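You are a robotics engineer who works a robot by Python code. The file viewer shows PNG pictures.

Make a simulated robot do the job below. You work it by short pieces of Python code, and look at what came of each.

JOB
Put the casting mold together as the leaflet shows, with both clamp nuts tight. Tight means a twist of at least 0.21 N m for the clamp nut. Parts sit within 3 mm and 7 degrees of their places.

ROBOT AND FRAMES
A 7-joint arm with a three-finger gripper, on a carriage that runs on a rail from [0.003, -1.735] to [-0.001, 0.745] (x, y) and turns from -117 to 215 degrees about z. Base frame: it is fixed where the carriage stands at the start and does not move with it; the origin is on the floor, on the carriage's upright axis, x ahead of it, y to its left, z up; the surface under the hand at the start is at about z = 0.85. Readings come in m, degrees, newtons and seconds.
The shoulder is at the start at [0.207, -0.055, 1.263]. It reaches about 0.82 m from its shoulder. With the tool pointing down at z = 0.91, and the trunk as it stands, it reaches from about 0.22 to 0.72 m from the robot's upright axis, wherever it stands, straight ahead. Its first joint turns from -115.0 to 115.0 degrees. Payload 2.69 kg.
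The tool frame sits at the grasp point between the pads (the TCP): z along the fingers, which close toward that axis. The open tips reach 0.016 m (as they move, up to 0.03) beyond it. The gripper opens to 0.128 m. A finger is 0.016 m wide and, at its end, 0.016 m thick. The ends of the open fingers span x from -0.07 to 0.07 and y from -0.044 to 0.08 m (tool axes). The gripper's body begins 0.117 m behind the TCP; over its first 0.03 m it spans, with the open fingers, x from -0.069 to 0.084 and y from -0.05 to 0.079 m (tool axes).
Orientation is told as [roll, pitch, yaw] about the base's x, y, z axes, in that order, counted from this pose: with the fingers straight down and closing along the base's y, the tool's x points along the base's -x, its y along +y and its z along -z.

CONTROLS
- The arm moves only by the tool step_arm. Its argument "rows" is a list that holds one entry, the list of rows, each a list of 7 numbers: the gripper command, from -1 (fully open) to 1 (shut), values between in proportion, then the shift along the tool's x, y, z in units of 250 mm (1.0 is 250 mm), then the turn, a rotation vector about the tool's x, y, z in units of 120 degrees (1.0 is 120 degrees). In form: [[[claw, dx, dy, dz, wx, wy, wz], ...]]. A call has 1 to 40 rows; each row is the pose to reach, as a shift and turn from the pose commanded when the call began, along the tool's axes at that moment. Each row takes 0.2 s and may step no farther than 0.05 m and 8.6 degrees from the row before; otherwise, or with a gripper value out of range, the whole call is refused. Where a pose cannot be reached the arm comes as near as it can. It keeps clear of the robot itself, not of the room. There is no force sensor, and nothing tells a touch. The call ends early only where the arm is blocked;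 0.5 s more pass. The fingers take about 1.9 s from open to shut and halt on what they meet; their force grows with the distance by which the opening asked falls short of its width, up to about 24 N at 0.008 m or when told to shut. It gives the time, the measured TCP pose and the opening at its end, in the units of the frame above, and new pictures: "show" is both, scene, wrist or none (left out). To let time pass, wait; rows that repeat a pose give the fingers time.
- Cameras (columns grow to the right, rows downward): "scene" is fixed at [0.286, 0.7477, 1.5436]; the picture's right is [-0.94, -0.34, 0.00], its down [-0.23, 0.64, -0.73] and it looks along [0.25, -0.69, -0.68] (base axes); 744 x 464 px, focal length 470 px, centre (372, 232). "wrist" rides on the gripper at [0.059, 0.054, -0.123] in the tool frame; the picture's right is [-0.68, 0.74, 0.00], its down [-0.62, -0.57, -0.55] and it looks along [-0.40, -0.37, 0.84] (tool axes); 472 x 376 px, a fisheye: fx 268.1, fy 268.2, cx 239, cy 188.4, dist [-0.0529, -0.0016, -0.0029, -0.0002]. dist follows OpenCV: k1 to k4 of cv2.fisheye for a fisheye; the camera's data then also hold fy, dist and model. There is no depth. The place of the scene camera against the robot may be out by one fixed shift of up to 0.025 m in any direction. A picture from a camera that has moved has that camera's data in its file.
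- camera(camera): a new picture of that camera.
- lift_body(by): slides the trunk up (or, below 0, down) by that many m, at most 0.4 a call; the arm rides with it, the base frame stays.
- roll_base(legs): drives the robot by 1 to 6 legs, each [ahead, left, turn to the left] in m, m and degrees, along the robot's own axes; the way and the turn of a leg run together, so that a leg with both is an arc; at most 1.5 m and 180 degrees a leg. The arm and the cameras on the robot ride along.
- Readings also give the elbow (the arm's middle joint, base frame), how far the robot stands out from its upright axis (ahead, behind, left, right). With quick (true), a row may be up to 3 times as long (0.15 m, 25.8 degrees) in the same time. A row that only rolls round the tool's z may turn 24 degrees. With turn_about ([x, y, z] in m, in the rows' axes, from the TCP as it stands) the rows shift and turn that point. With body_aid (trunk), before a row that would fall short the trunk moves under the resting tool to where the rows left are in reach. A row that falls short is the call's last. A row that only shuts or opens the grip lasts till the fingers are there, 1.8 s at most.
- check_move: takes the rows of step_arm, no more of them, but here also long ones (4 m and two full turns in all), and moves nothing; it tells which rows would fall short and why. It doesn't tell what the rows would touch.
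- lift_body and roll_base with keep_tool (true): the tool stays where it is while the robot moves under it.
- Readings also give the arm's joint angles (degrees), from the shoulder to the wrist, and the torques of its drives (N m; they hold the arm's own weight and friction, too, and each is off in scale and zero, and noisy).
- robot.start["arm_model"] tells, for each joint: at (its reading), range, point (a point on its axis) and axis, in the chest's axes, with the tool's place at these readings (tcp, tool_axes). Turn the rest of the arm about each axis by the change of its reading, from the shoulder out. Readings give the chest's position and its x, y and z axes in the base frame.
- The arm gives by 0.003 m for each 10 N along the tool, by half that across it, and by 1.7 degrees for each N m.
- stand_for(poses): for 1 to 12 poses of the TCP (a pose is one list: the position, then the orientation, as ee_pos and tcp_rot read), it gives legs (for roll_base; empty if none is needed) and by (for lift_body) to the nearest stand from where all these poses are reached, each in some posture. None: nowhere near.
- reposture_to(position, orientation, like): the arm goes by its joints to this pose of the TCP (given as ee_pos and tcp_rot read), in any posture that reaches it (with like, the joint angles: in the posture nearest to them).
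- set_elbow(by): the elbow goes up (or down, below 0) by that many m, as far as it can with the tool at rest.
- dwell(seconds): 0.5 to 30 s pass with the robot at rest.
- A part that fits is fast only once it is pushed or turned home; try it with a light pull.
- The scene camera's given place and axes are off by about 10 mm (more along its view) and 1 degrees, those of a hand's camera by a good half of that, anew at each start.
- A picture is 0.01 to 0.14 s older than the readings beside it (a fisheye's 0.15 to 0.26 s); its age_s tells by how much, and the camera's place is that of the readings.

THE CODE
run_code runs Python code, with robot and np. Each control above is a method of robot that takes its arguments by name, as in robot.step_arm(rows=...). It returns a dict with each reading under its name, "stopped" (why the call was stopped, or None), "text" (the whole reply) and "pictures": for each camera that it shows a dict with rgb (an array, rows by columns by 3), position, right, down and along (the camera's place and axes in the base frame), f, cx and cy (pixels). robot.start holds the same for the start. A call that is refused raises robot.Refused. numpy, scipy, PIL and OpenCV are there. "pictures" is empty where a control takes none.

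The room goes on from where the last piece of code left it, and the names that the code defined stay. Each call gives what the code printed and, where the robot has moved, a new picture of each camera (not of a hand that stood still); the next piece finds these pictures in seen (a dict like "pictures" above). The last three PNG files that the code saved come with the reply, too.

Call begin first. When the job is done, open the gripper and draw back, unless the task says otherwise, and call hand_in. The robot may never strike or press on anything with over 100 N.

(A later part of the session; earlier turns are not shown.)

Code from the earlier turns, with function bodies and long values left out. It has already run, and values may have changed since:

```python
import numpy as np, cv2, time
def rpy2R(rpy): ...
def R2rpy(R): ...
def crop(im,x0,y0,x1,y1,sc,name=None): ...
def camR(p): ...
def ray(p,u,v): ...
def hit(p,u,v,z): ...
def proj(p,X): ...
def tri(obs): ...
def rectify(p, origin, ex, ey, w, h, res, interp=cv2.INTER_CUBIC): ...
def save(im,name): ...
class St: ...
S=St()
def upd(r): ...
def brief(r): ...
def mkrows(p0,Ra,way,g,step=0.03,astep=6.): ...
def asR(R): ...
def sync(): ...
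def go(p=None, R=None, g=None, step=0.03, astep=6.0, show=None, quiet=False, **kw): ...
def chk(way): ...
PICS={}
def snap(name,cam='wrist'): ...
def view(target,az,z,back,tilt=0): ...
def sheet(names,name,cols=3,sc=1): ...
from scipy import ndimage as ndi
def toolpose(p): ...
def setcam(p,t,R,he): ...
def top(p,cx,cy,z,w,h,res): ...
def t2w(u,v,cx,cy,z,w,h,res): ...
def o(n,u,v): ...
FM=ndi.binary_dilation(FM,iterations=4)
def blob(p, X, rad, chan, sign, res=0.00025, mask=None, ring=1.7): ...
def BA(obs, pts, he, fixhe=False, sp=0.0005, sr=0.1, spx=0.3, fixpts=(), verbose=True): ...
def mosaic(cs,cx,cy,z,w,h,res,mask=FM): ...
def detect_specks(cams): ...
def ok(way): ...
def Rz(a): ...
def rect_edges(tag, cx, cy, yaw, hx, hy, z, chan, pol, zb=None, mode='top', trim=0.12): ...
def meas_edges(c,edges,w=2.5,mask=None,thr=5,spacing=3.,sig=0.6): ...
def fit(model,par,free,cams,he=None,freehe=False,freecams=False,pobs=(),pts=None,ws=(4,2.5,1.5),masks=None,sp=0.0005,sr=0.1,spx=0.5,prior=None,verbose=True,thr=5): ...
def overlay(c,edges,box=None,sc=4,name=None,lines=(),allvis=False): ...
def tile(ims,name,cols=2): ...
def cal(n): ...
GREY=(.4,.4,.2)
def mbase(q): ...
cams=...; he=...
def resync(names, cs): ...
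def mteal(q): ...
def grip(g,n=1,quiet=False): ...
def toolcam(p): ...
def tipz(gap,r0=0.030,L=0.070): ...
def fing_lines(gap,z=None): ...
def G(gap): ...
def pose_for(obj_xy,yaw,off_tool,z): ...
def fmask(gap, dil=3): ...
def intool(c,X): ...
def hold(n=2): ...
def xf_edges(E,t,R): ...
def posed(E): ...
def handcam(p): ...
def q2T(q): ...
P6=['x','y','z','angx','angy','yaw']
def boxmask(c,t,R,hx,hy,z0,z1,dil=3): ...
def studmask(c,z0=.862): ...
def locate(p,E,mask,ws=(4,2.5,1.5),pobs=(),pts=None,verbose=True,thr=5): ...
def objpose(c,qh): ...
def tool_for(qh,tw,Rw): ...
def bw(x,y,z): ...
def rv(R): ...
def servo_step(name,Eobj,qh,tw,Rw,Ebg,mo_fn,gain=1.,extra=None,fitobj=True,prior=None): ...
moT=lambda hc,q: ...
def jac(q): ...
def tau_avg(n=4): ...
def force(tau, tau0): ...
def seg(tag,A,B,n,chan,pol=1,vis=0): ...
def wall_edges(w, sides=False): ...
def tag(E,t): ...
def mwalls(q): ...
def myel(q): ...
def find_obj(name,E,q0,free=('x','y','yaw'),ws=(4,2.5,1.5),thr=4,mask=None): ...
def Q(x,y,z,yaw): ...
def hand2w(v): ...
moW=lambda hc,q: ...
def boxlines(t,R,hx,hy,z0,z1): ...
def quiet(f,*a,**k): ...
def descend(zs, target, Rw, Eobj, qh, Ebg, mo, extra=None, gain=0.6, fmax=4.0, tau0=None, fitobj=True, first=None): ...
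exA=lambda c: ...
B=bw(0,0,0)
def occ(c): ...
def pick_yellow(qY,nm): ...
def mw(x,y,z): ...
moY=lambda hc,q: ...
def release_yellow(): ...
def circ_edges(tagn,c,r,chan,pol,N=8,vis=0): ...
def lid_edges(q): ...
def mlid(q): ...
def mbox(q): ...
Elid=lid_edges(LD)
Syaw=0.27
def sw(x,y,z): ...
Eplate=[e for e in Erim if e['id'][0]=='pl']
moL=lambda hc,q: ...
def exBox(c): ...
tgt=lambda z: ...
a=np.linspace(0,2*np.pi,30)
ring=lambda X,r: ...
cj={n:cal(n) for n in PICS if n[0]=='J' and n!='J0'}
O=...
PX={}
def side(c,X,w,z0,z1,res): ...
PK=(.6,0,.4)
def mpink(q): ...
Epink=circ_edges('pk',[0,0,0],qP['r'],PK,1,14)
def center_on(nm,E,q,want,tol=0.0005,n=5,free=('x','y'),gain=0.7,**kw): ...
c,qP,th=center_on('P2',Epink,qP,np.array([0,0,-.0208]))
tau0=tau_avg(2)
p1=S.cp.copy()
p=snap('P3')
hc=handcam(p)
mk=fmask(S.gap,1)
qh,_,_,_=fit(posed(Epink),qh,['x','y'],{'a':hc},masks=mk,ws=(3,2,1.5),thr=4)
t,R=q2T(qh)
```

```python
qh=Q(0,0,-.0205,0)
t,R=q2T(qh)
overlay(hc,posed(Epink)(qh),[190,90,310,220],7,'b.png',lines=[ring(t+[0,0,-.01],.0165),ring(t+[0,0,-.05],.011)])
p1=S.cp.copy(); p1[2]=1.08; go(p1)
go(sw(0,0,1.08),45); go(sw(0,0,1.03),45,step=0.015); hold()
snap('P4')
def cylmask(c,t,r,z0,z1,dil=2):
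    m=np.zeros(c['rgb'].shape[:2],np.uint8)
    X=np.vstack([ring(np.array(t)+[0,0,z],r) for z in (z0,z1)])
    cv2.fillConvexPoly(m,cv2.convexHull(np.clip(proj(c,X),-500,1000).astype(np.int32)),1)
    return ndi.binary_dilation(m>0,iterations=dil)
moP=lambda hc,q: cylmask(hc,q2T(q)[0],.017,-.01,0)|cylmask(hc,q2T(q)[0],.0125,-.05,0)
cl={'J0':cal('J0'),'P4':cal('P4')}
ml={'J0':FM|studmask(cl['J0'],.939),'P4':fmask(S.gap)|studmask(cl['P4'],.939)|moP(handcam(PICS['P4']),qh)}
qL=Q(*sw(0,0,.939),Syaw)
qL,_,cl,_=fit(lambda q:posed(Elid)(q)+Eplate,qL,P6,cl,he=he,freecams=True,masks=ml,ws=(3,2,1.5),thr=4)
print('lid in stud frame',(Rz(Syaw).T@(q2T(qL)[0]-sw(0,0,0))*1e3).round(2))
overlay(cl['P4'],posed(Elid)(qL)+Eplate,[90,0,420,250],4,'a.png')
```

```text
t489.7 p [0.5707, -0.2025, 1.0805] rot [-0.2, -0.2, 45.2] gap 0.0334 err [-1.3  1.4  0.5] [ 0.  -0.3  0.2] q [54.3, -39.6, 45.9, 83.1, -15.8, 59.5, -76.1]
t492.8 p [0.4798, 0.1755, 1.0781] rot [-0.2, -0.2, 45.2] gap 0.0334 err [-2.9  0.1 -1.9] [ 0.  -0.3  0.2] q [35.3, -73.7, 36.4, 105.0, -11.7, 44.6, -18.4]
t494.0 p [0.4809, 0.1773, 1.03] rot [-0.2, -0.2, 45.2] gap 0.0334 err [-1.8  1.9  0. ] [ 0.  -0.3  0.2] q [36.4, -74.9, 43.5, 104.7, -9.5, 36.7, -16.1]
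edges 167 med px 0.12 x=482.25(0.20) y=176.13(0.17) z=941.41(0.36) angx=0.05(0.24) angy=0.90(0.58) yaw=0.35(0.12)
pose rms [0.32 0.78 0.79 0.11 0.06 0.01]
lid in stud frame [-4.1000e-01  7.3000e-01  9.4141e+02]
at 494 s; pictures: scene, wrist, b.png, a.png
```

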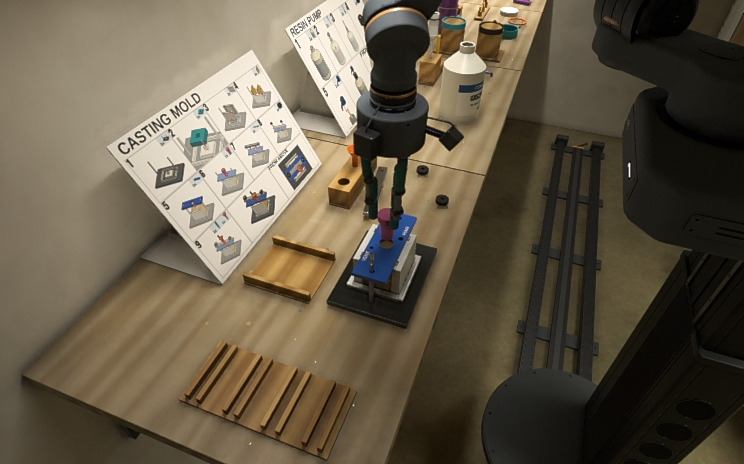

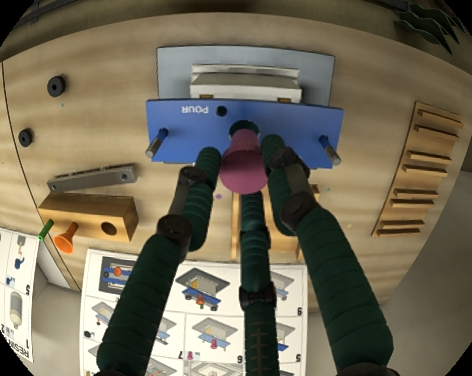

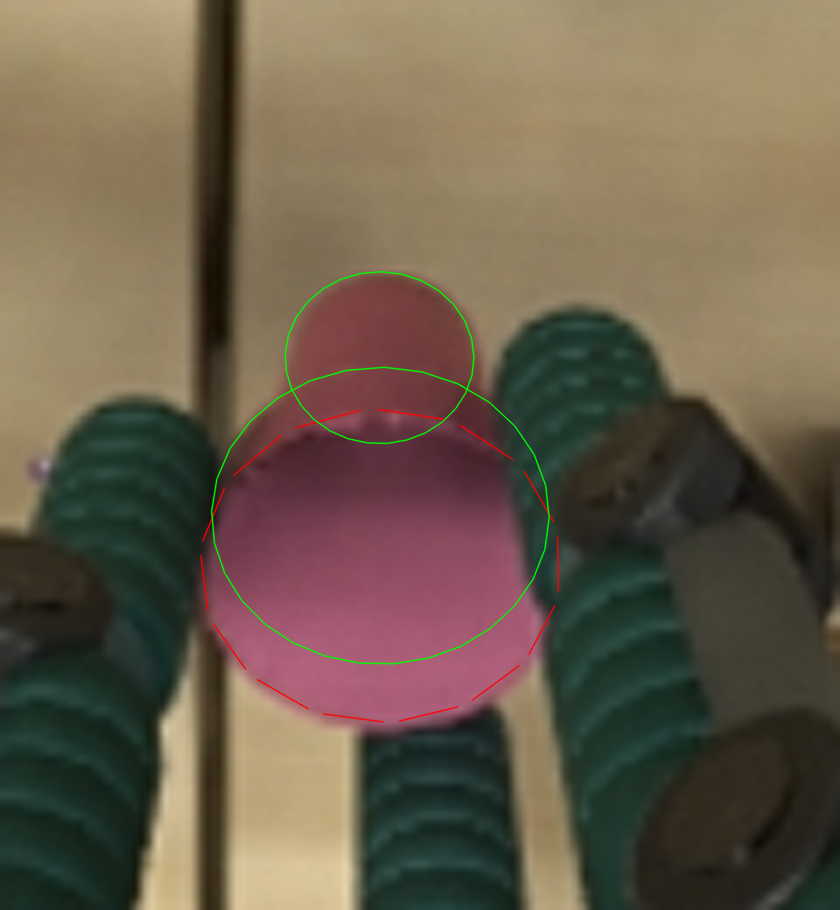

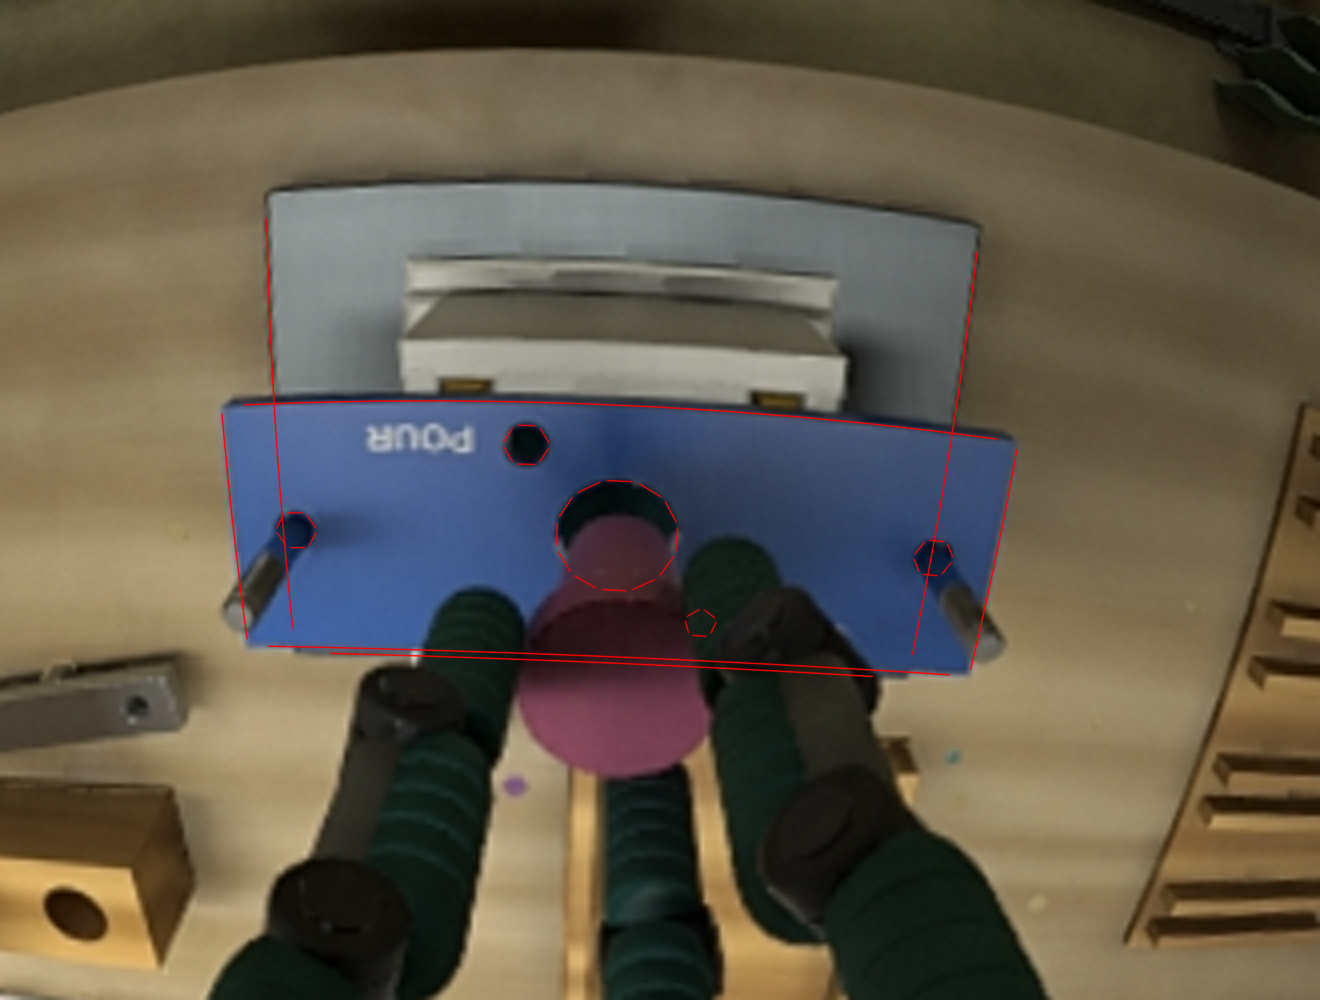

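```python
qL.update(angx=0,angy=0,z=.9413)
def lw(x,y,z): return np.array([qL['x'],qL['y'],z])+Rz(qL['yaw'])@[x,y,0]
ELw=tag(posed(Elid)(qL),'L')
Ebg5=ELw+Eplate
def exLid(c):
    t=lw(0,0,.9413); return (boxmask(c,t,Rz(qL['yaw']),.0305,.0875,-.0001,0,0)&~ndi.binary_dilation(boxmask(c,t,Rz(qL['yaw']),.0305,.0875,-.0001,0,0),iterations=0 or 1))
_sm=studmask
def studmask(c,z0=.941): return _sm(c,z0)
Rw=Rz(45); qh=Q(0,0,-.020,0)
tgt=lambda z: lw(0,0,z)
go(S.cp+[0.001,-0.0003,-0.008],step=0.004); hold()
c,q2,t,R=descend([.999,.996,.993,.990,.985,.978,.971,.965,.960,.956,.953,.9515,.950,.9485,.947],tgt,Rw,Epink,qh,Ebg5,moP,gain=0.5,fmax=4,fitobj=False)
overlay(c,Ebg5+xf_edges(Epink,t,R),[90,30,420,280],4,'a.png')
```

```text
t495.5 p [0.4838, 0.1765, 1.0227] rot [-0.2, -0.2, 45.2] gap 0.0334 err [0.1 1.4 0.7] [ 0.  -0.3  0.2] q [36.4, -74.7, 44.6, 104.4, -9.3, 35.7, -16.1]
z0.9990 err [ 1.  -0.4 -1. ] rot [-0.  -0.2  0.2] F [0. 0. 0.] lag -0.5 inhand [0.0, 0.0, -20.0] 0
z0.9960 err [-0.1  0.2 -1. ] rot [-0.  -0.2  0.2] F [-0.  -0.  -0.2] lag 1.0 inhand [0.0, 0.0, -20.0] 0
z0.9930 err [-0.2 -0.1 -0.9] rot [ 0.  -0.3  0.2] F [ 0.2  0.1 -0.1] lag 0.2 inhand [0.0, 0.0, -20.0] 0
z0.9900 err [ 0.8  0.2 -0.8] rot [-0.  -0.2  0.2] F [-0.4 -0.2  0.4] lag 0.8 inhand [0.0, 0.0, -20.0] 0
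z0.9850 err [ 0.7 -0.8 -1.2] rot [-0.  -0.2  0.2] F [ 0.3  0.1 -0.3] lag 0.0 inhand [0.0, 0.0, -20.0] 0
z0.9780 err [ 0.6 -0.8 -1. ] rot [ 0.  -0.2  0.2] F [ 0.4  0.4 -0.5] lag 0.3 inhand [0.0, 0.0, -20.0] 0
z0.9710 err [-0.5  0.  -1.7] rot [ 0.  -0.2  0.2] F [ 0.1  0.1 -0.1] lag 0.1 inhand [0.0, 0.0, -20.0] 0
z0.9650 err [ 0.3  0.2 -1.5] rot [-0.  -0.2  0.2] F [ 0.6  0.5 -0.4] lag 0.4 inhand [0.0, 0.0, -20.0] 0
z0.9600 err [ 0.3 -0.  -2. ] rot [ 0.  -0.2  0.2] F [ 0.9  0.7 -0.5] lag 0.2 inhand [0.0, 0.0, -20.0] 0
z0.9560 err [ 0.3  0.  -1.9] rot [-0.  -0.2  0.2] F [ 0.9  0.7 -0.2] lag -1.4 inhand [0.0, 0.0, -20.0] 0
z0.9530 err [ 0.4  0.1 -0.9] rot [-0.  -0.2  0.3] F [ 0.6  0.8 -0.5] lag 0.2 inhand [0.0, 0.0, -20.0] 0
z0.9515 err [ 0.3 -0.   0.5] rot [-0.  -0.4  0.3] F [1.8 0.6 3.9] lag 1.7 inhand [0.0, 0.0, -20.0] 0
z0.9500 err [ 0.2 -0.1  2. ] rot [-0.1 -0.4  0.3] F [2.  0.4 9. ] lag 3.1 inhand [0.0, 0.0, -20.0] 0
contact
at 513 s; pictures: scene, wrist, a.png
```

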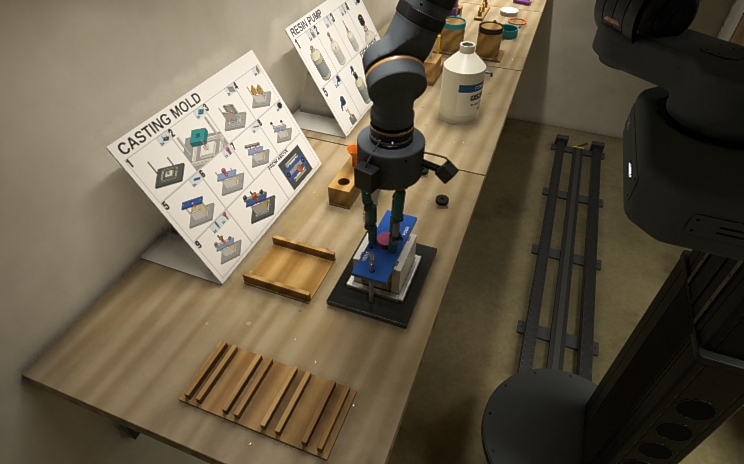

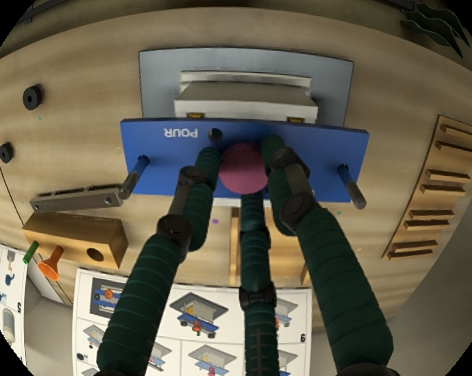

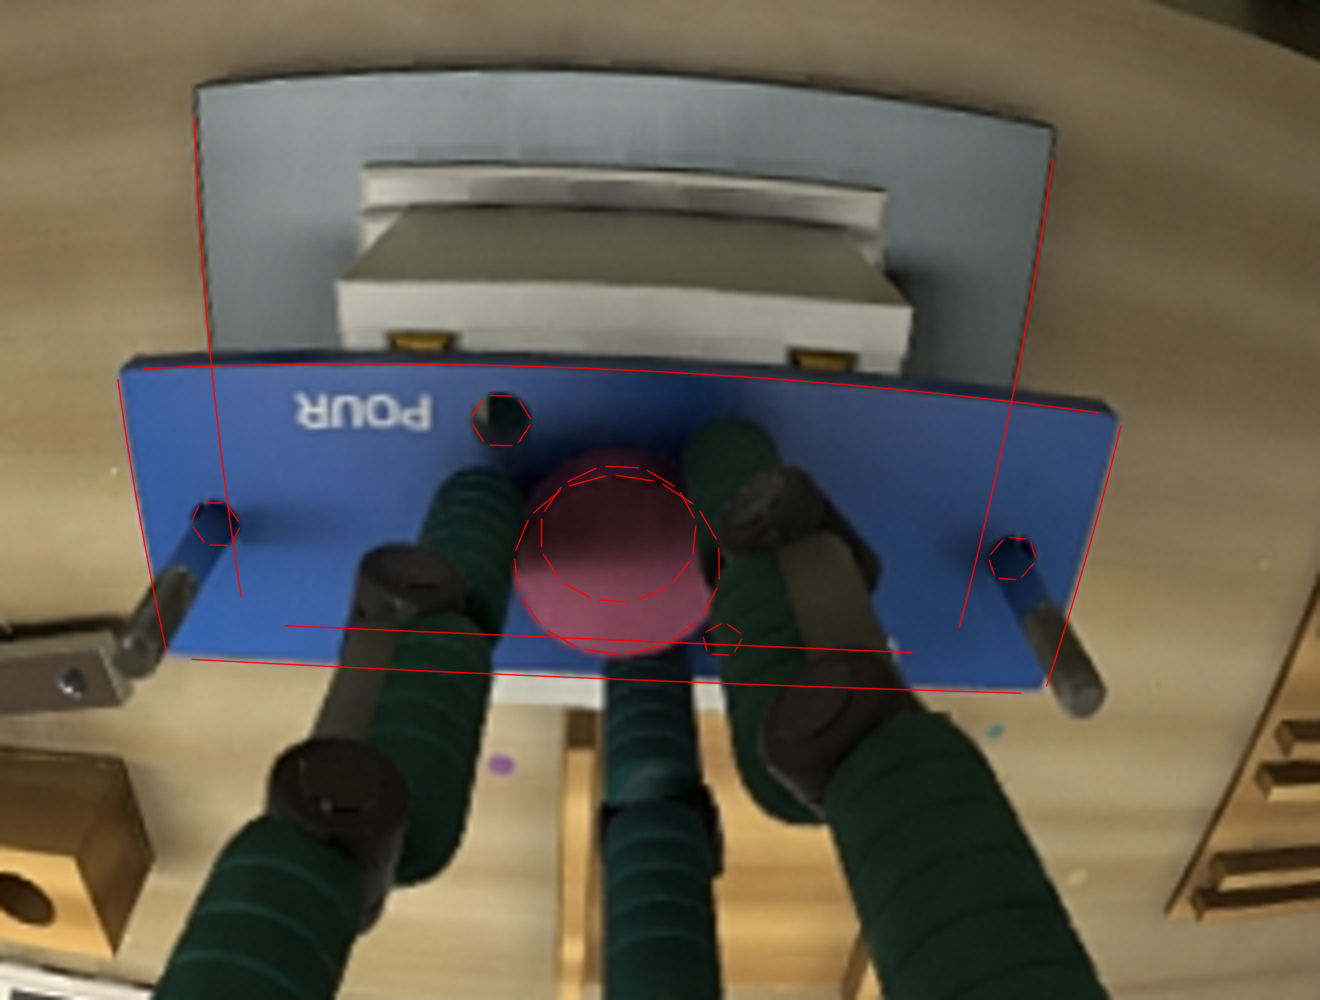

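```python
go(S.cp+[0,0,0.0033]); grip(G(0.040)); grip(G(0.052),2)
p1=S.cp.copy(); p1[2]=1.0; go(p1,step=0.008); p1[2]=1.045; go(p1); grip(-1,2)
for i,v in enumerate([(B,0,1.045,0.02,0),(B,-80,1.045,0.0,0),(B,80,1.045,0.0,0)]):
    p_,R_=view(*v); go(p_,R_); hold(); snap('K%d'%i)
ck={n:cal(n) for n in PICS if n[0]=='K'}
qq=dict(qL); qq.update(px=qL['x'],py=qL['y'],pz=.951)
qq,_,ck,_=fit(lambda q:posed(Elid)(q)+Eplate+circ_edges('pk',[q['px'],q['py'],q['pz']],.0166,(1,0,0),1,12),qq,P6+['px','py','pz'],ck,he=he,freecams=True,masks={n:FM|studmask(c) for n,c in ck.items()},ws=(3,2,1.5),thr=4)
resync(list(ck),ck)
CH=(-1,0,1)
def bar_edges(q):
    E=rect_edges('bar',0,0,0,q['hx'],q['hy'],0,CH,1,trim=.06)
    for s_ in (1,-1): E+=circ_edges(('h',s_),[0,s_*q['hs'],0],q['hr'],GREY,-1,6)
    return E
def mbar(q): return xf_edges(bar_edges(q),np.array([q['x'],q['y'],q['z']]),Rz(q['yaw']))
d=PX['b2']-PX['b1']; m=(PX['b1']+PX['b2'])/2
BR=dict(x=m[0],y=m[1],z=.870,yaw=np.degrees(np.arctan2(-d[0],d[1])),hx=.0105,hy=.086,hs=.072,hr=.0045)
BR,_,_,_=fit(mbar,BR,list(BR),{n:cj[n] for n in ['J1','J2','J4','J5','J6','J7']},masks=FM,ws=(3,2,1.5),thr=3)
tile([overlay(cj[n],mbar(BR),sc=5) for n in ['J2','J4','J5','J3']],'a.png')
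```

```text
t513.7 p [0.4823, 0.1763, 0.9745] rot [-0.1, -0.2, 45.2] gap 0.0334 err [0.5 0.5 1.2] [ 0.1 -0.2  0.2] q [36.7, -75.3, 52.2, 103.6, -7.3, 27.7, -13.5]
g 0.375 gap 0.0398 p [0.4818 0.1761 0.9746] t 514.3
g 0.1875 gap 0.0517 p [0.4819 0.1761 0.9746] t 515.1
t516.4 p [0.4806, 0.1755, 1.0002] rot [-0.1, -0.2, 45.2] gap 0.0517 err [-1.2 -0.3  0.2] [ 0.1 -0.2  0.2] q [36.4, -74.9, 47.8, 104.9, -8.2, 31.3, -14.6]
t517.3 p [0.4815, 0.1753, 1.0434] rot [-0.1, -0.2, 45.2] gap 0.0517 err [-0.3 -0.5 -1.6] [ 0.1 -0.2  0.2] q [35.2, -73.6, 40.6, 105.9, -10.1, 38.6, -16.8]
g -1 gap 0.128 p [0.4814 0.1753 1.0434] t 518.9
t519.7 p [0.4623, 0.1755, 1.0449] rot [0.0, -0.3, 42.6] gap 0.128 err [-0.3  0.2 -0.1] [ 0.2 -0.2 -0. ] q [36.4, -76.8, 38.9, 109.6, -9.6, 36.3, -11.5]
t523.4 p [0.4822, 0.1764, 1.0454] rot [-0.2, -0.1, -37.3] gap 0.128 err [-0.4  1.1  0.4] [-0.2  0.   0.1] q [37.4, -76.1, 42.2, 103.2, -10.8, 40.5, 65.7]
t530.2 p [0.4821, 0.1749, 1.0445] rot [0.0, -0.1, 122.7] gap 0.128 err [-0.5 -0.4 -0.5] [0.1 0.1 0.1] q [36.1, -74.3, 42.9, 104.7, -9.4, 37.4, -94.4]
edges 345 med px 0.16 x=481.80(0.13) y=175.70(0.14) z=941.90(0.25) angx=-0.34(0.18) angy=-0.08(0.39) yaw=0.11(0.09) px=481.05(0.15) py=175.70(0.15) pz=953.25(0.32)
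pose rms [0.28 0.46 0.55 0.05 0.1  0.02]
resync [-0.71 -0.06 -0.1  -0.03 -0.03  0.11] [0.27748467 0.84293293 0.32067062 0.2038654  0.05292112 0.12238238]
edges 255 med px 0.42 x=587.78(0.08) y=-52.75(0.08) z=869.50(0.24) yaw=9.21(0.06) hx=11.14(0.06) hy=87.32(0.12) hs=72.31(0.13) hr=4.74(0.10)
at 531 s; pictures: scene, wrist, a.png
```

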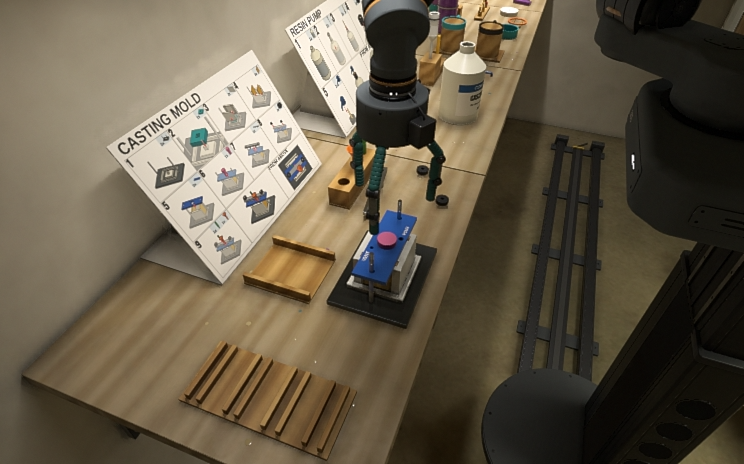

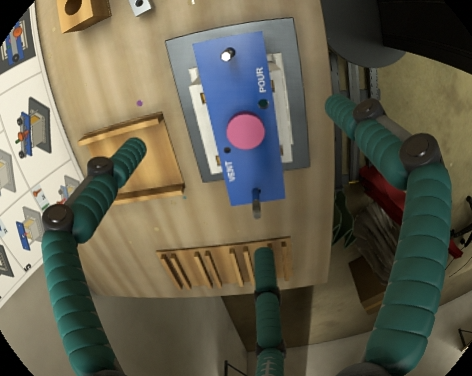

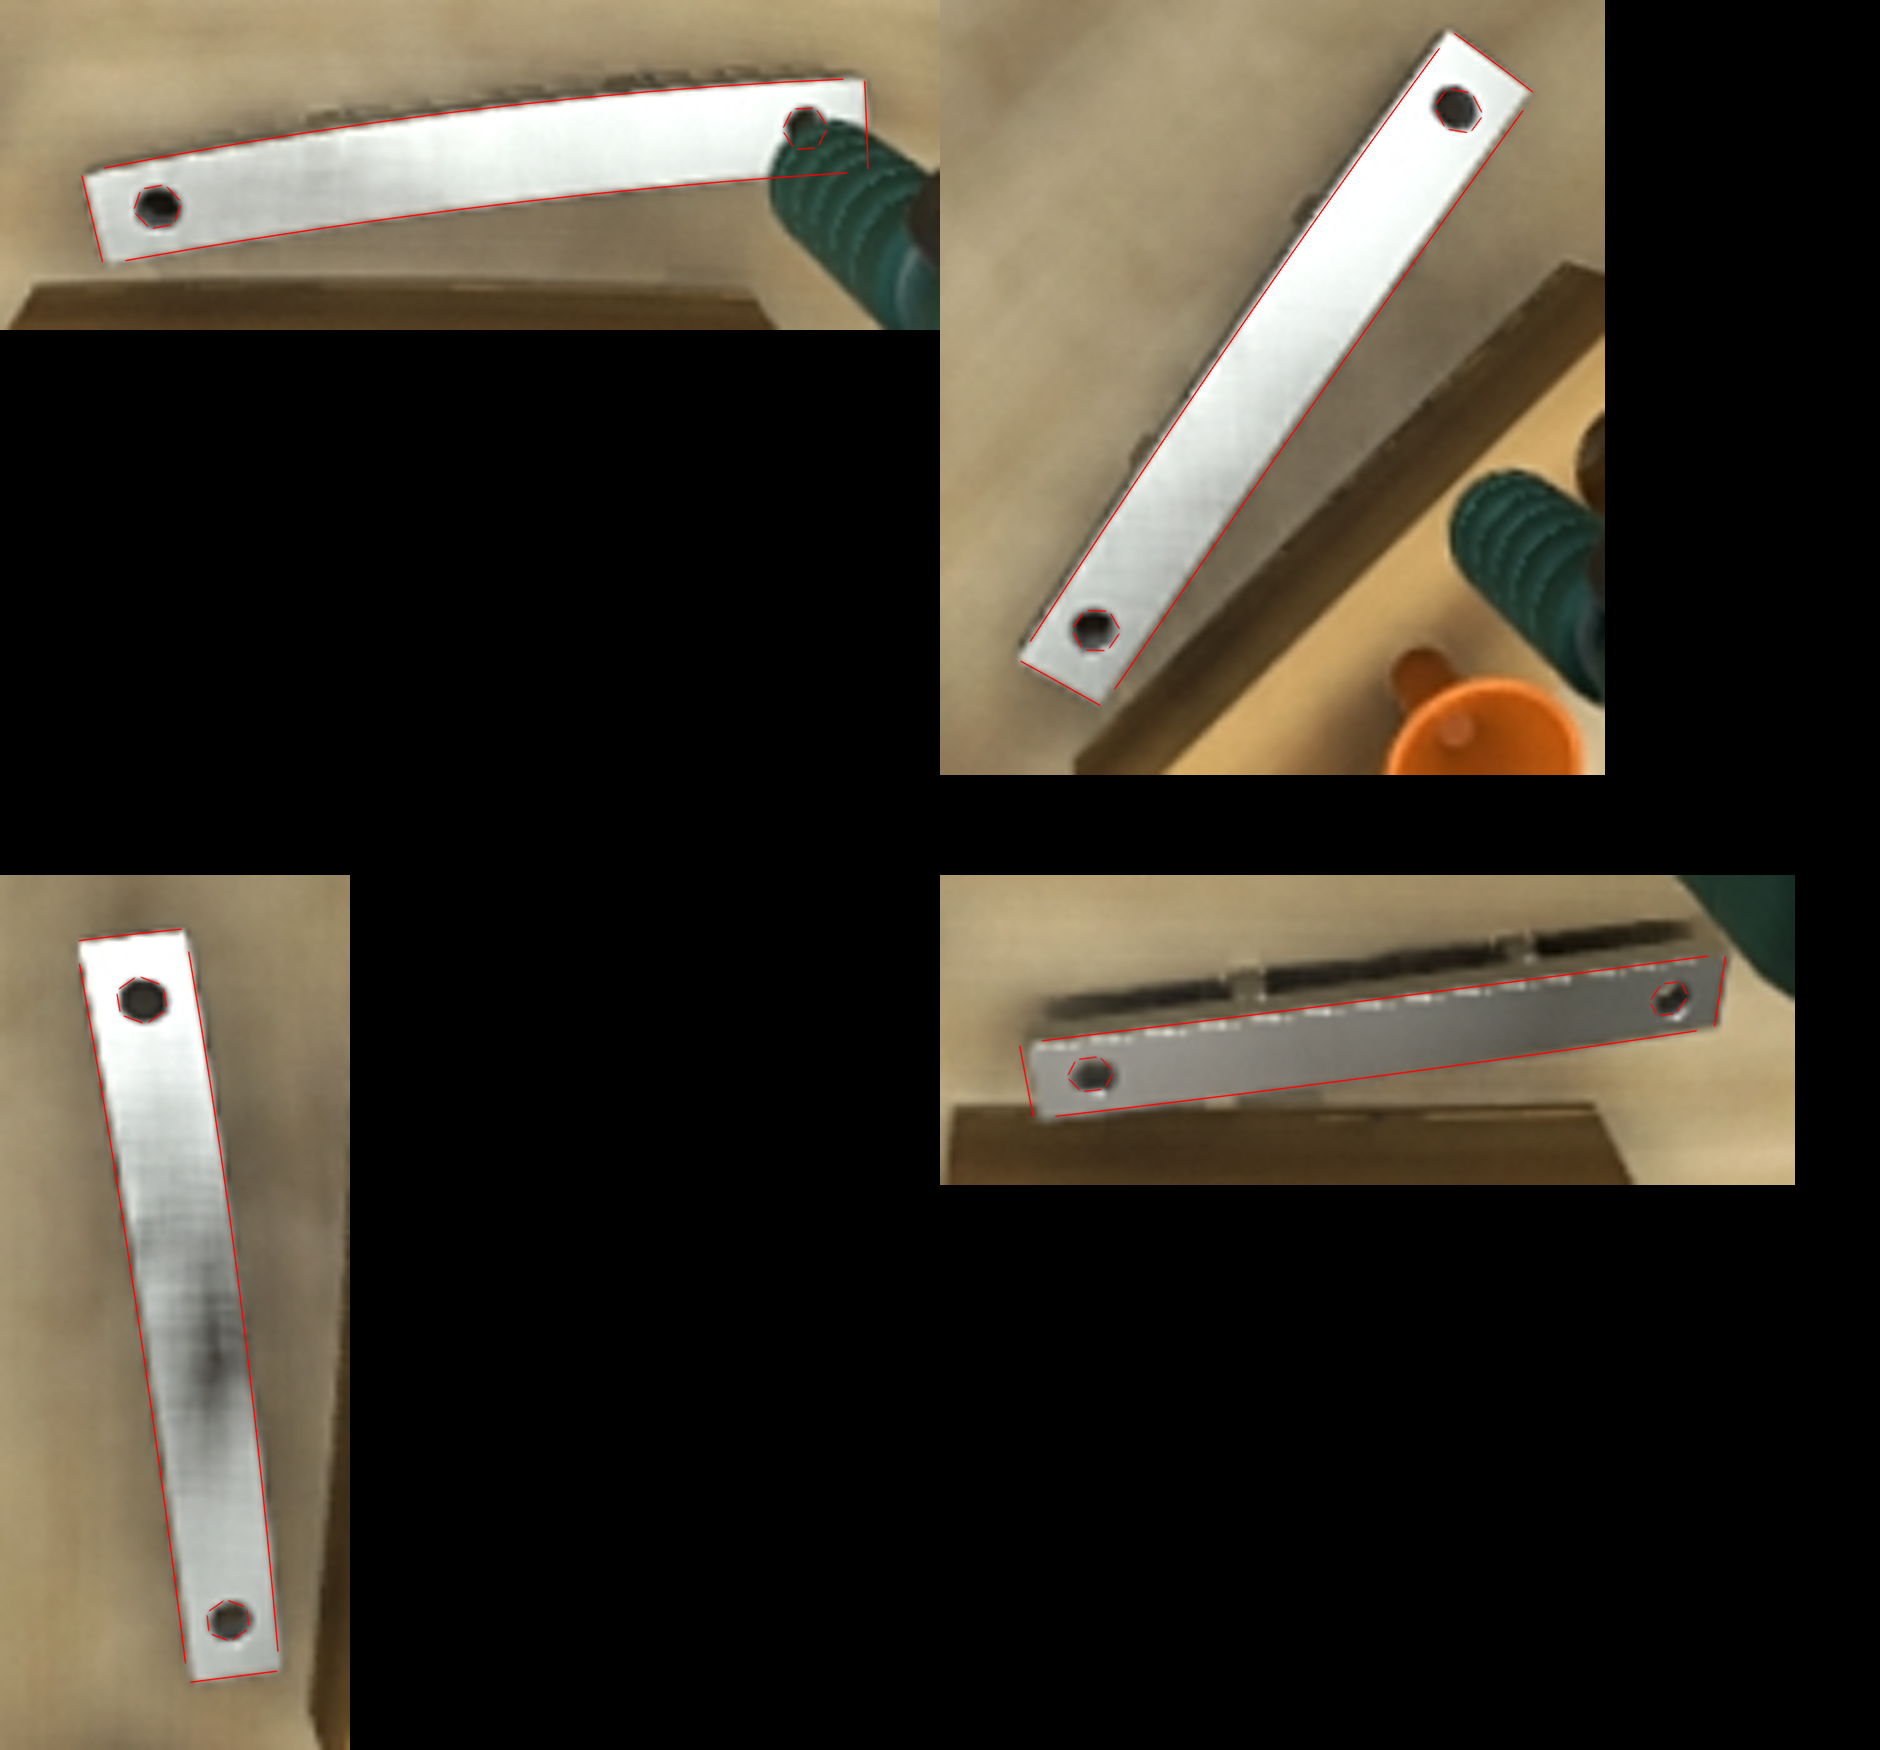

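```python
def mblock(q): return rect_edges('blk',q['x'],q['y'],q['yaw'],q['hx'],q['hy'],q['z'],(1,0,-.6),1)
BK=dict(x=.649,y=-.07,yaw=.2,hx=.025,hy=.086,z=.896)
BK,_,_,_=fit(mblock,BK,list(BK),cj,masks=FM,ws=(6,3,1.5),thr=3)
def knuckle_lines(gap,dr,dz,rad=.0075,hl=.009):
    r=gap/2+.008; z=tipz(gap); L=[]
    for az in (90,210,330):
        e=np.array([np.cos(np.radians(az)),np.sin(np.radians(az)),0]); tt=np.array([-e[1],e[0],0])
        for s_ in (1,-1):
            L.append(e*(r+dr)+[0,0,z-dz]+tt*hl*s_+rad*(np.cos(a)[:,None]*e+np.sin(a)[:,None]*np.array([0,0,1.])))
    return L
a=np.linspace(0,2*np.pi,30)
ims=[]
for g in [-1,0.4]:
    p=PICS['G%.1f'%g]; c=toolcam(p); c['rgb']=(255*(c['rgb']/255.)**0.6).astype(np.uint8)
    ims.append(overlay(c,[],[70,80,400,320] if g<0 else [130,100,340,270],4 if g<0 else 6,lines=knuckle_lines(p['gap'],.008,.036)))
tile(ims,'a.png',1)
tile([overlay(cj[n],mblock(BK),sc=4) for n in ['J2','J3','J5','J7']],'b.png')
```

```text
edges 254 med px 0.34 x=649.01(0.12) y=-71.08(0.07) yaw=0.01(0.08) hx=25.06(0.08) hy=87.62(0.07) z=898.85(0.17)
at 531 s; pictures: b.png
```

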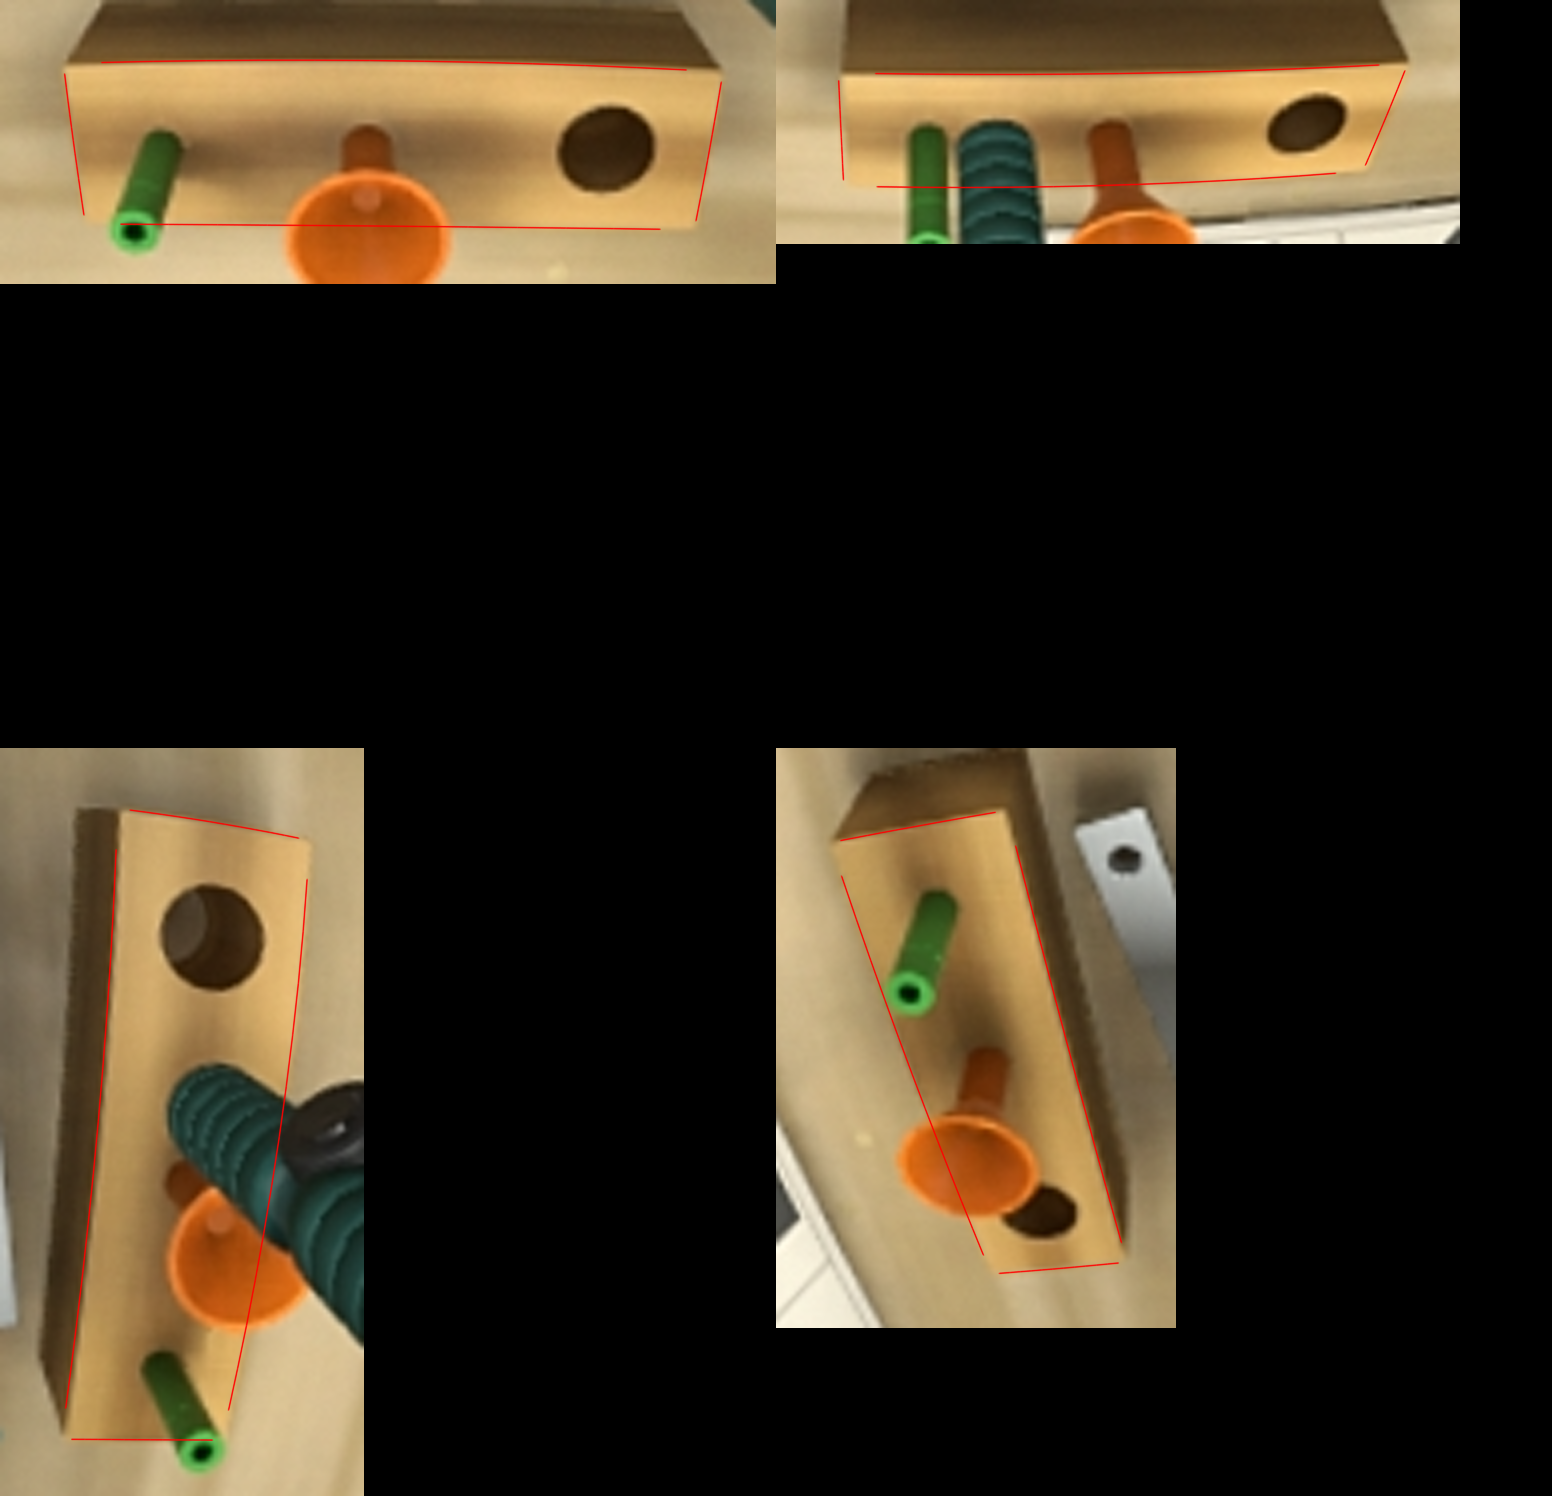

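View /workdir/runs/start0/a.png

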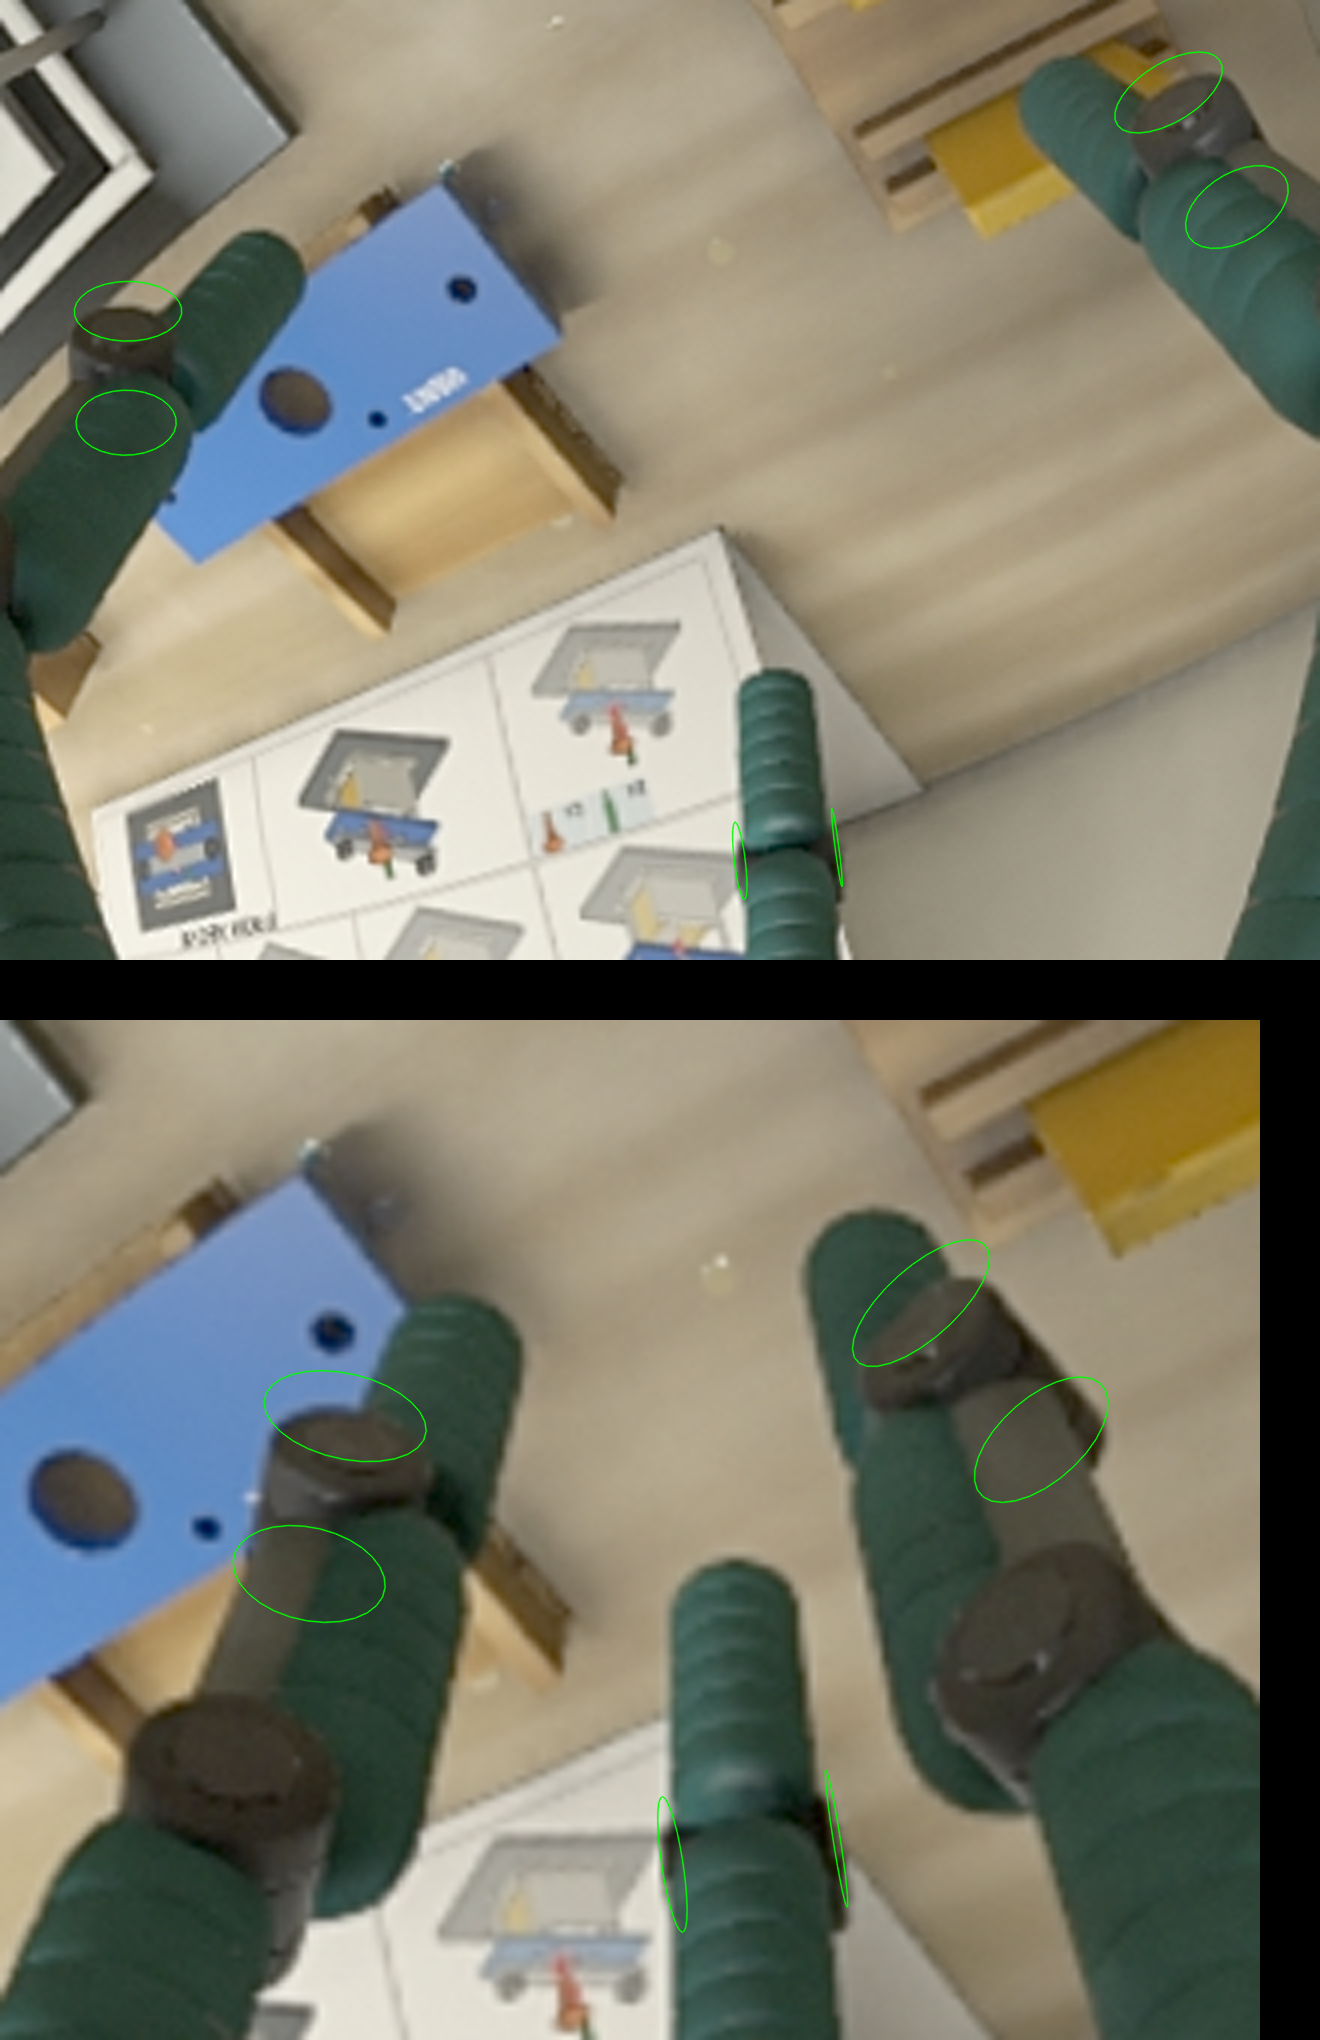

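```python
BR.update(hs=.072,hx=.011,hy=.0872)
Ebar=bar_edges(BR)
qB=Q(BR['x'],BR['y'],.870,BR['yaw'])
grip(G(0.0466))
pB,RB=pose_for((qB['x'],qB['y']),BR['yaw']-90,(-0.025,0.0063+0.0012),1.04)
go([0.53,0.08,1.05],20); go(pB,RB)
if ok([(pB-[0,0,.15],RB)]):
    pB[2]=0.94; go(pB,step=0.02); hold(4)
    c,qB,th=find_obj('Ba1',Ebar,qB,thr=3)
    overlay(c,posed(Ebar)(qB),[100,20,400,290],5,'a.png')
```

```text
g 0.271875 gap 0.0469 p [0.4821 0.175  1.0445] t 532.1
t536.2 p [0.5296, 0.0799, 1.0506] rot [-0.1, 0.0, 20.1] gap 0.0469 err [-0.4 -0.1  0.6] [-0.1 -0.   0.1] q [45.3, -68.9, 44.7, 99.6, -10.8, 41.3, -7.1]
t540.0 p [0.5773, -0.0285, 1.0394] rot [-0.3, 0.2, -80.7] gap 0.0469 err [ 0.9  0.8 -0.6] [0.1 0.3 0.1] q [48.1, -55.4, 50.0, 90.7, -11.9, 45.9, 75.9]
t541.5 p [0.5759, -0.0291, 0.9404] rot [0.1, 0.0, -81.0] gap 0.0469 err [-0.5  0.2  0.4] [ 0.  -0.1 -0.2] q [47.7, -54.9, 64.8, 87.8, -7.8, 31.6, 79.9]
edges 27 med px 0.07 x=587.80(0.23) y=-53.33(0.13) yaw=9.35(0.24)
Ba1 in hand [ 26.2   7.  -70.9] rel yaw [-0.2  0.1 90.4]
at 542 s; pictures: scene, wrist, a.png
```

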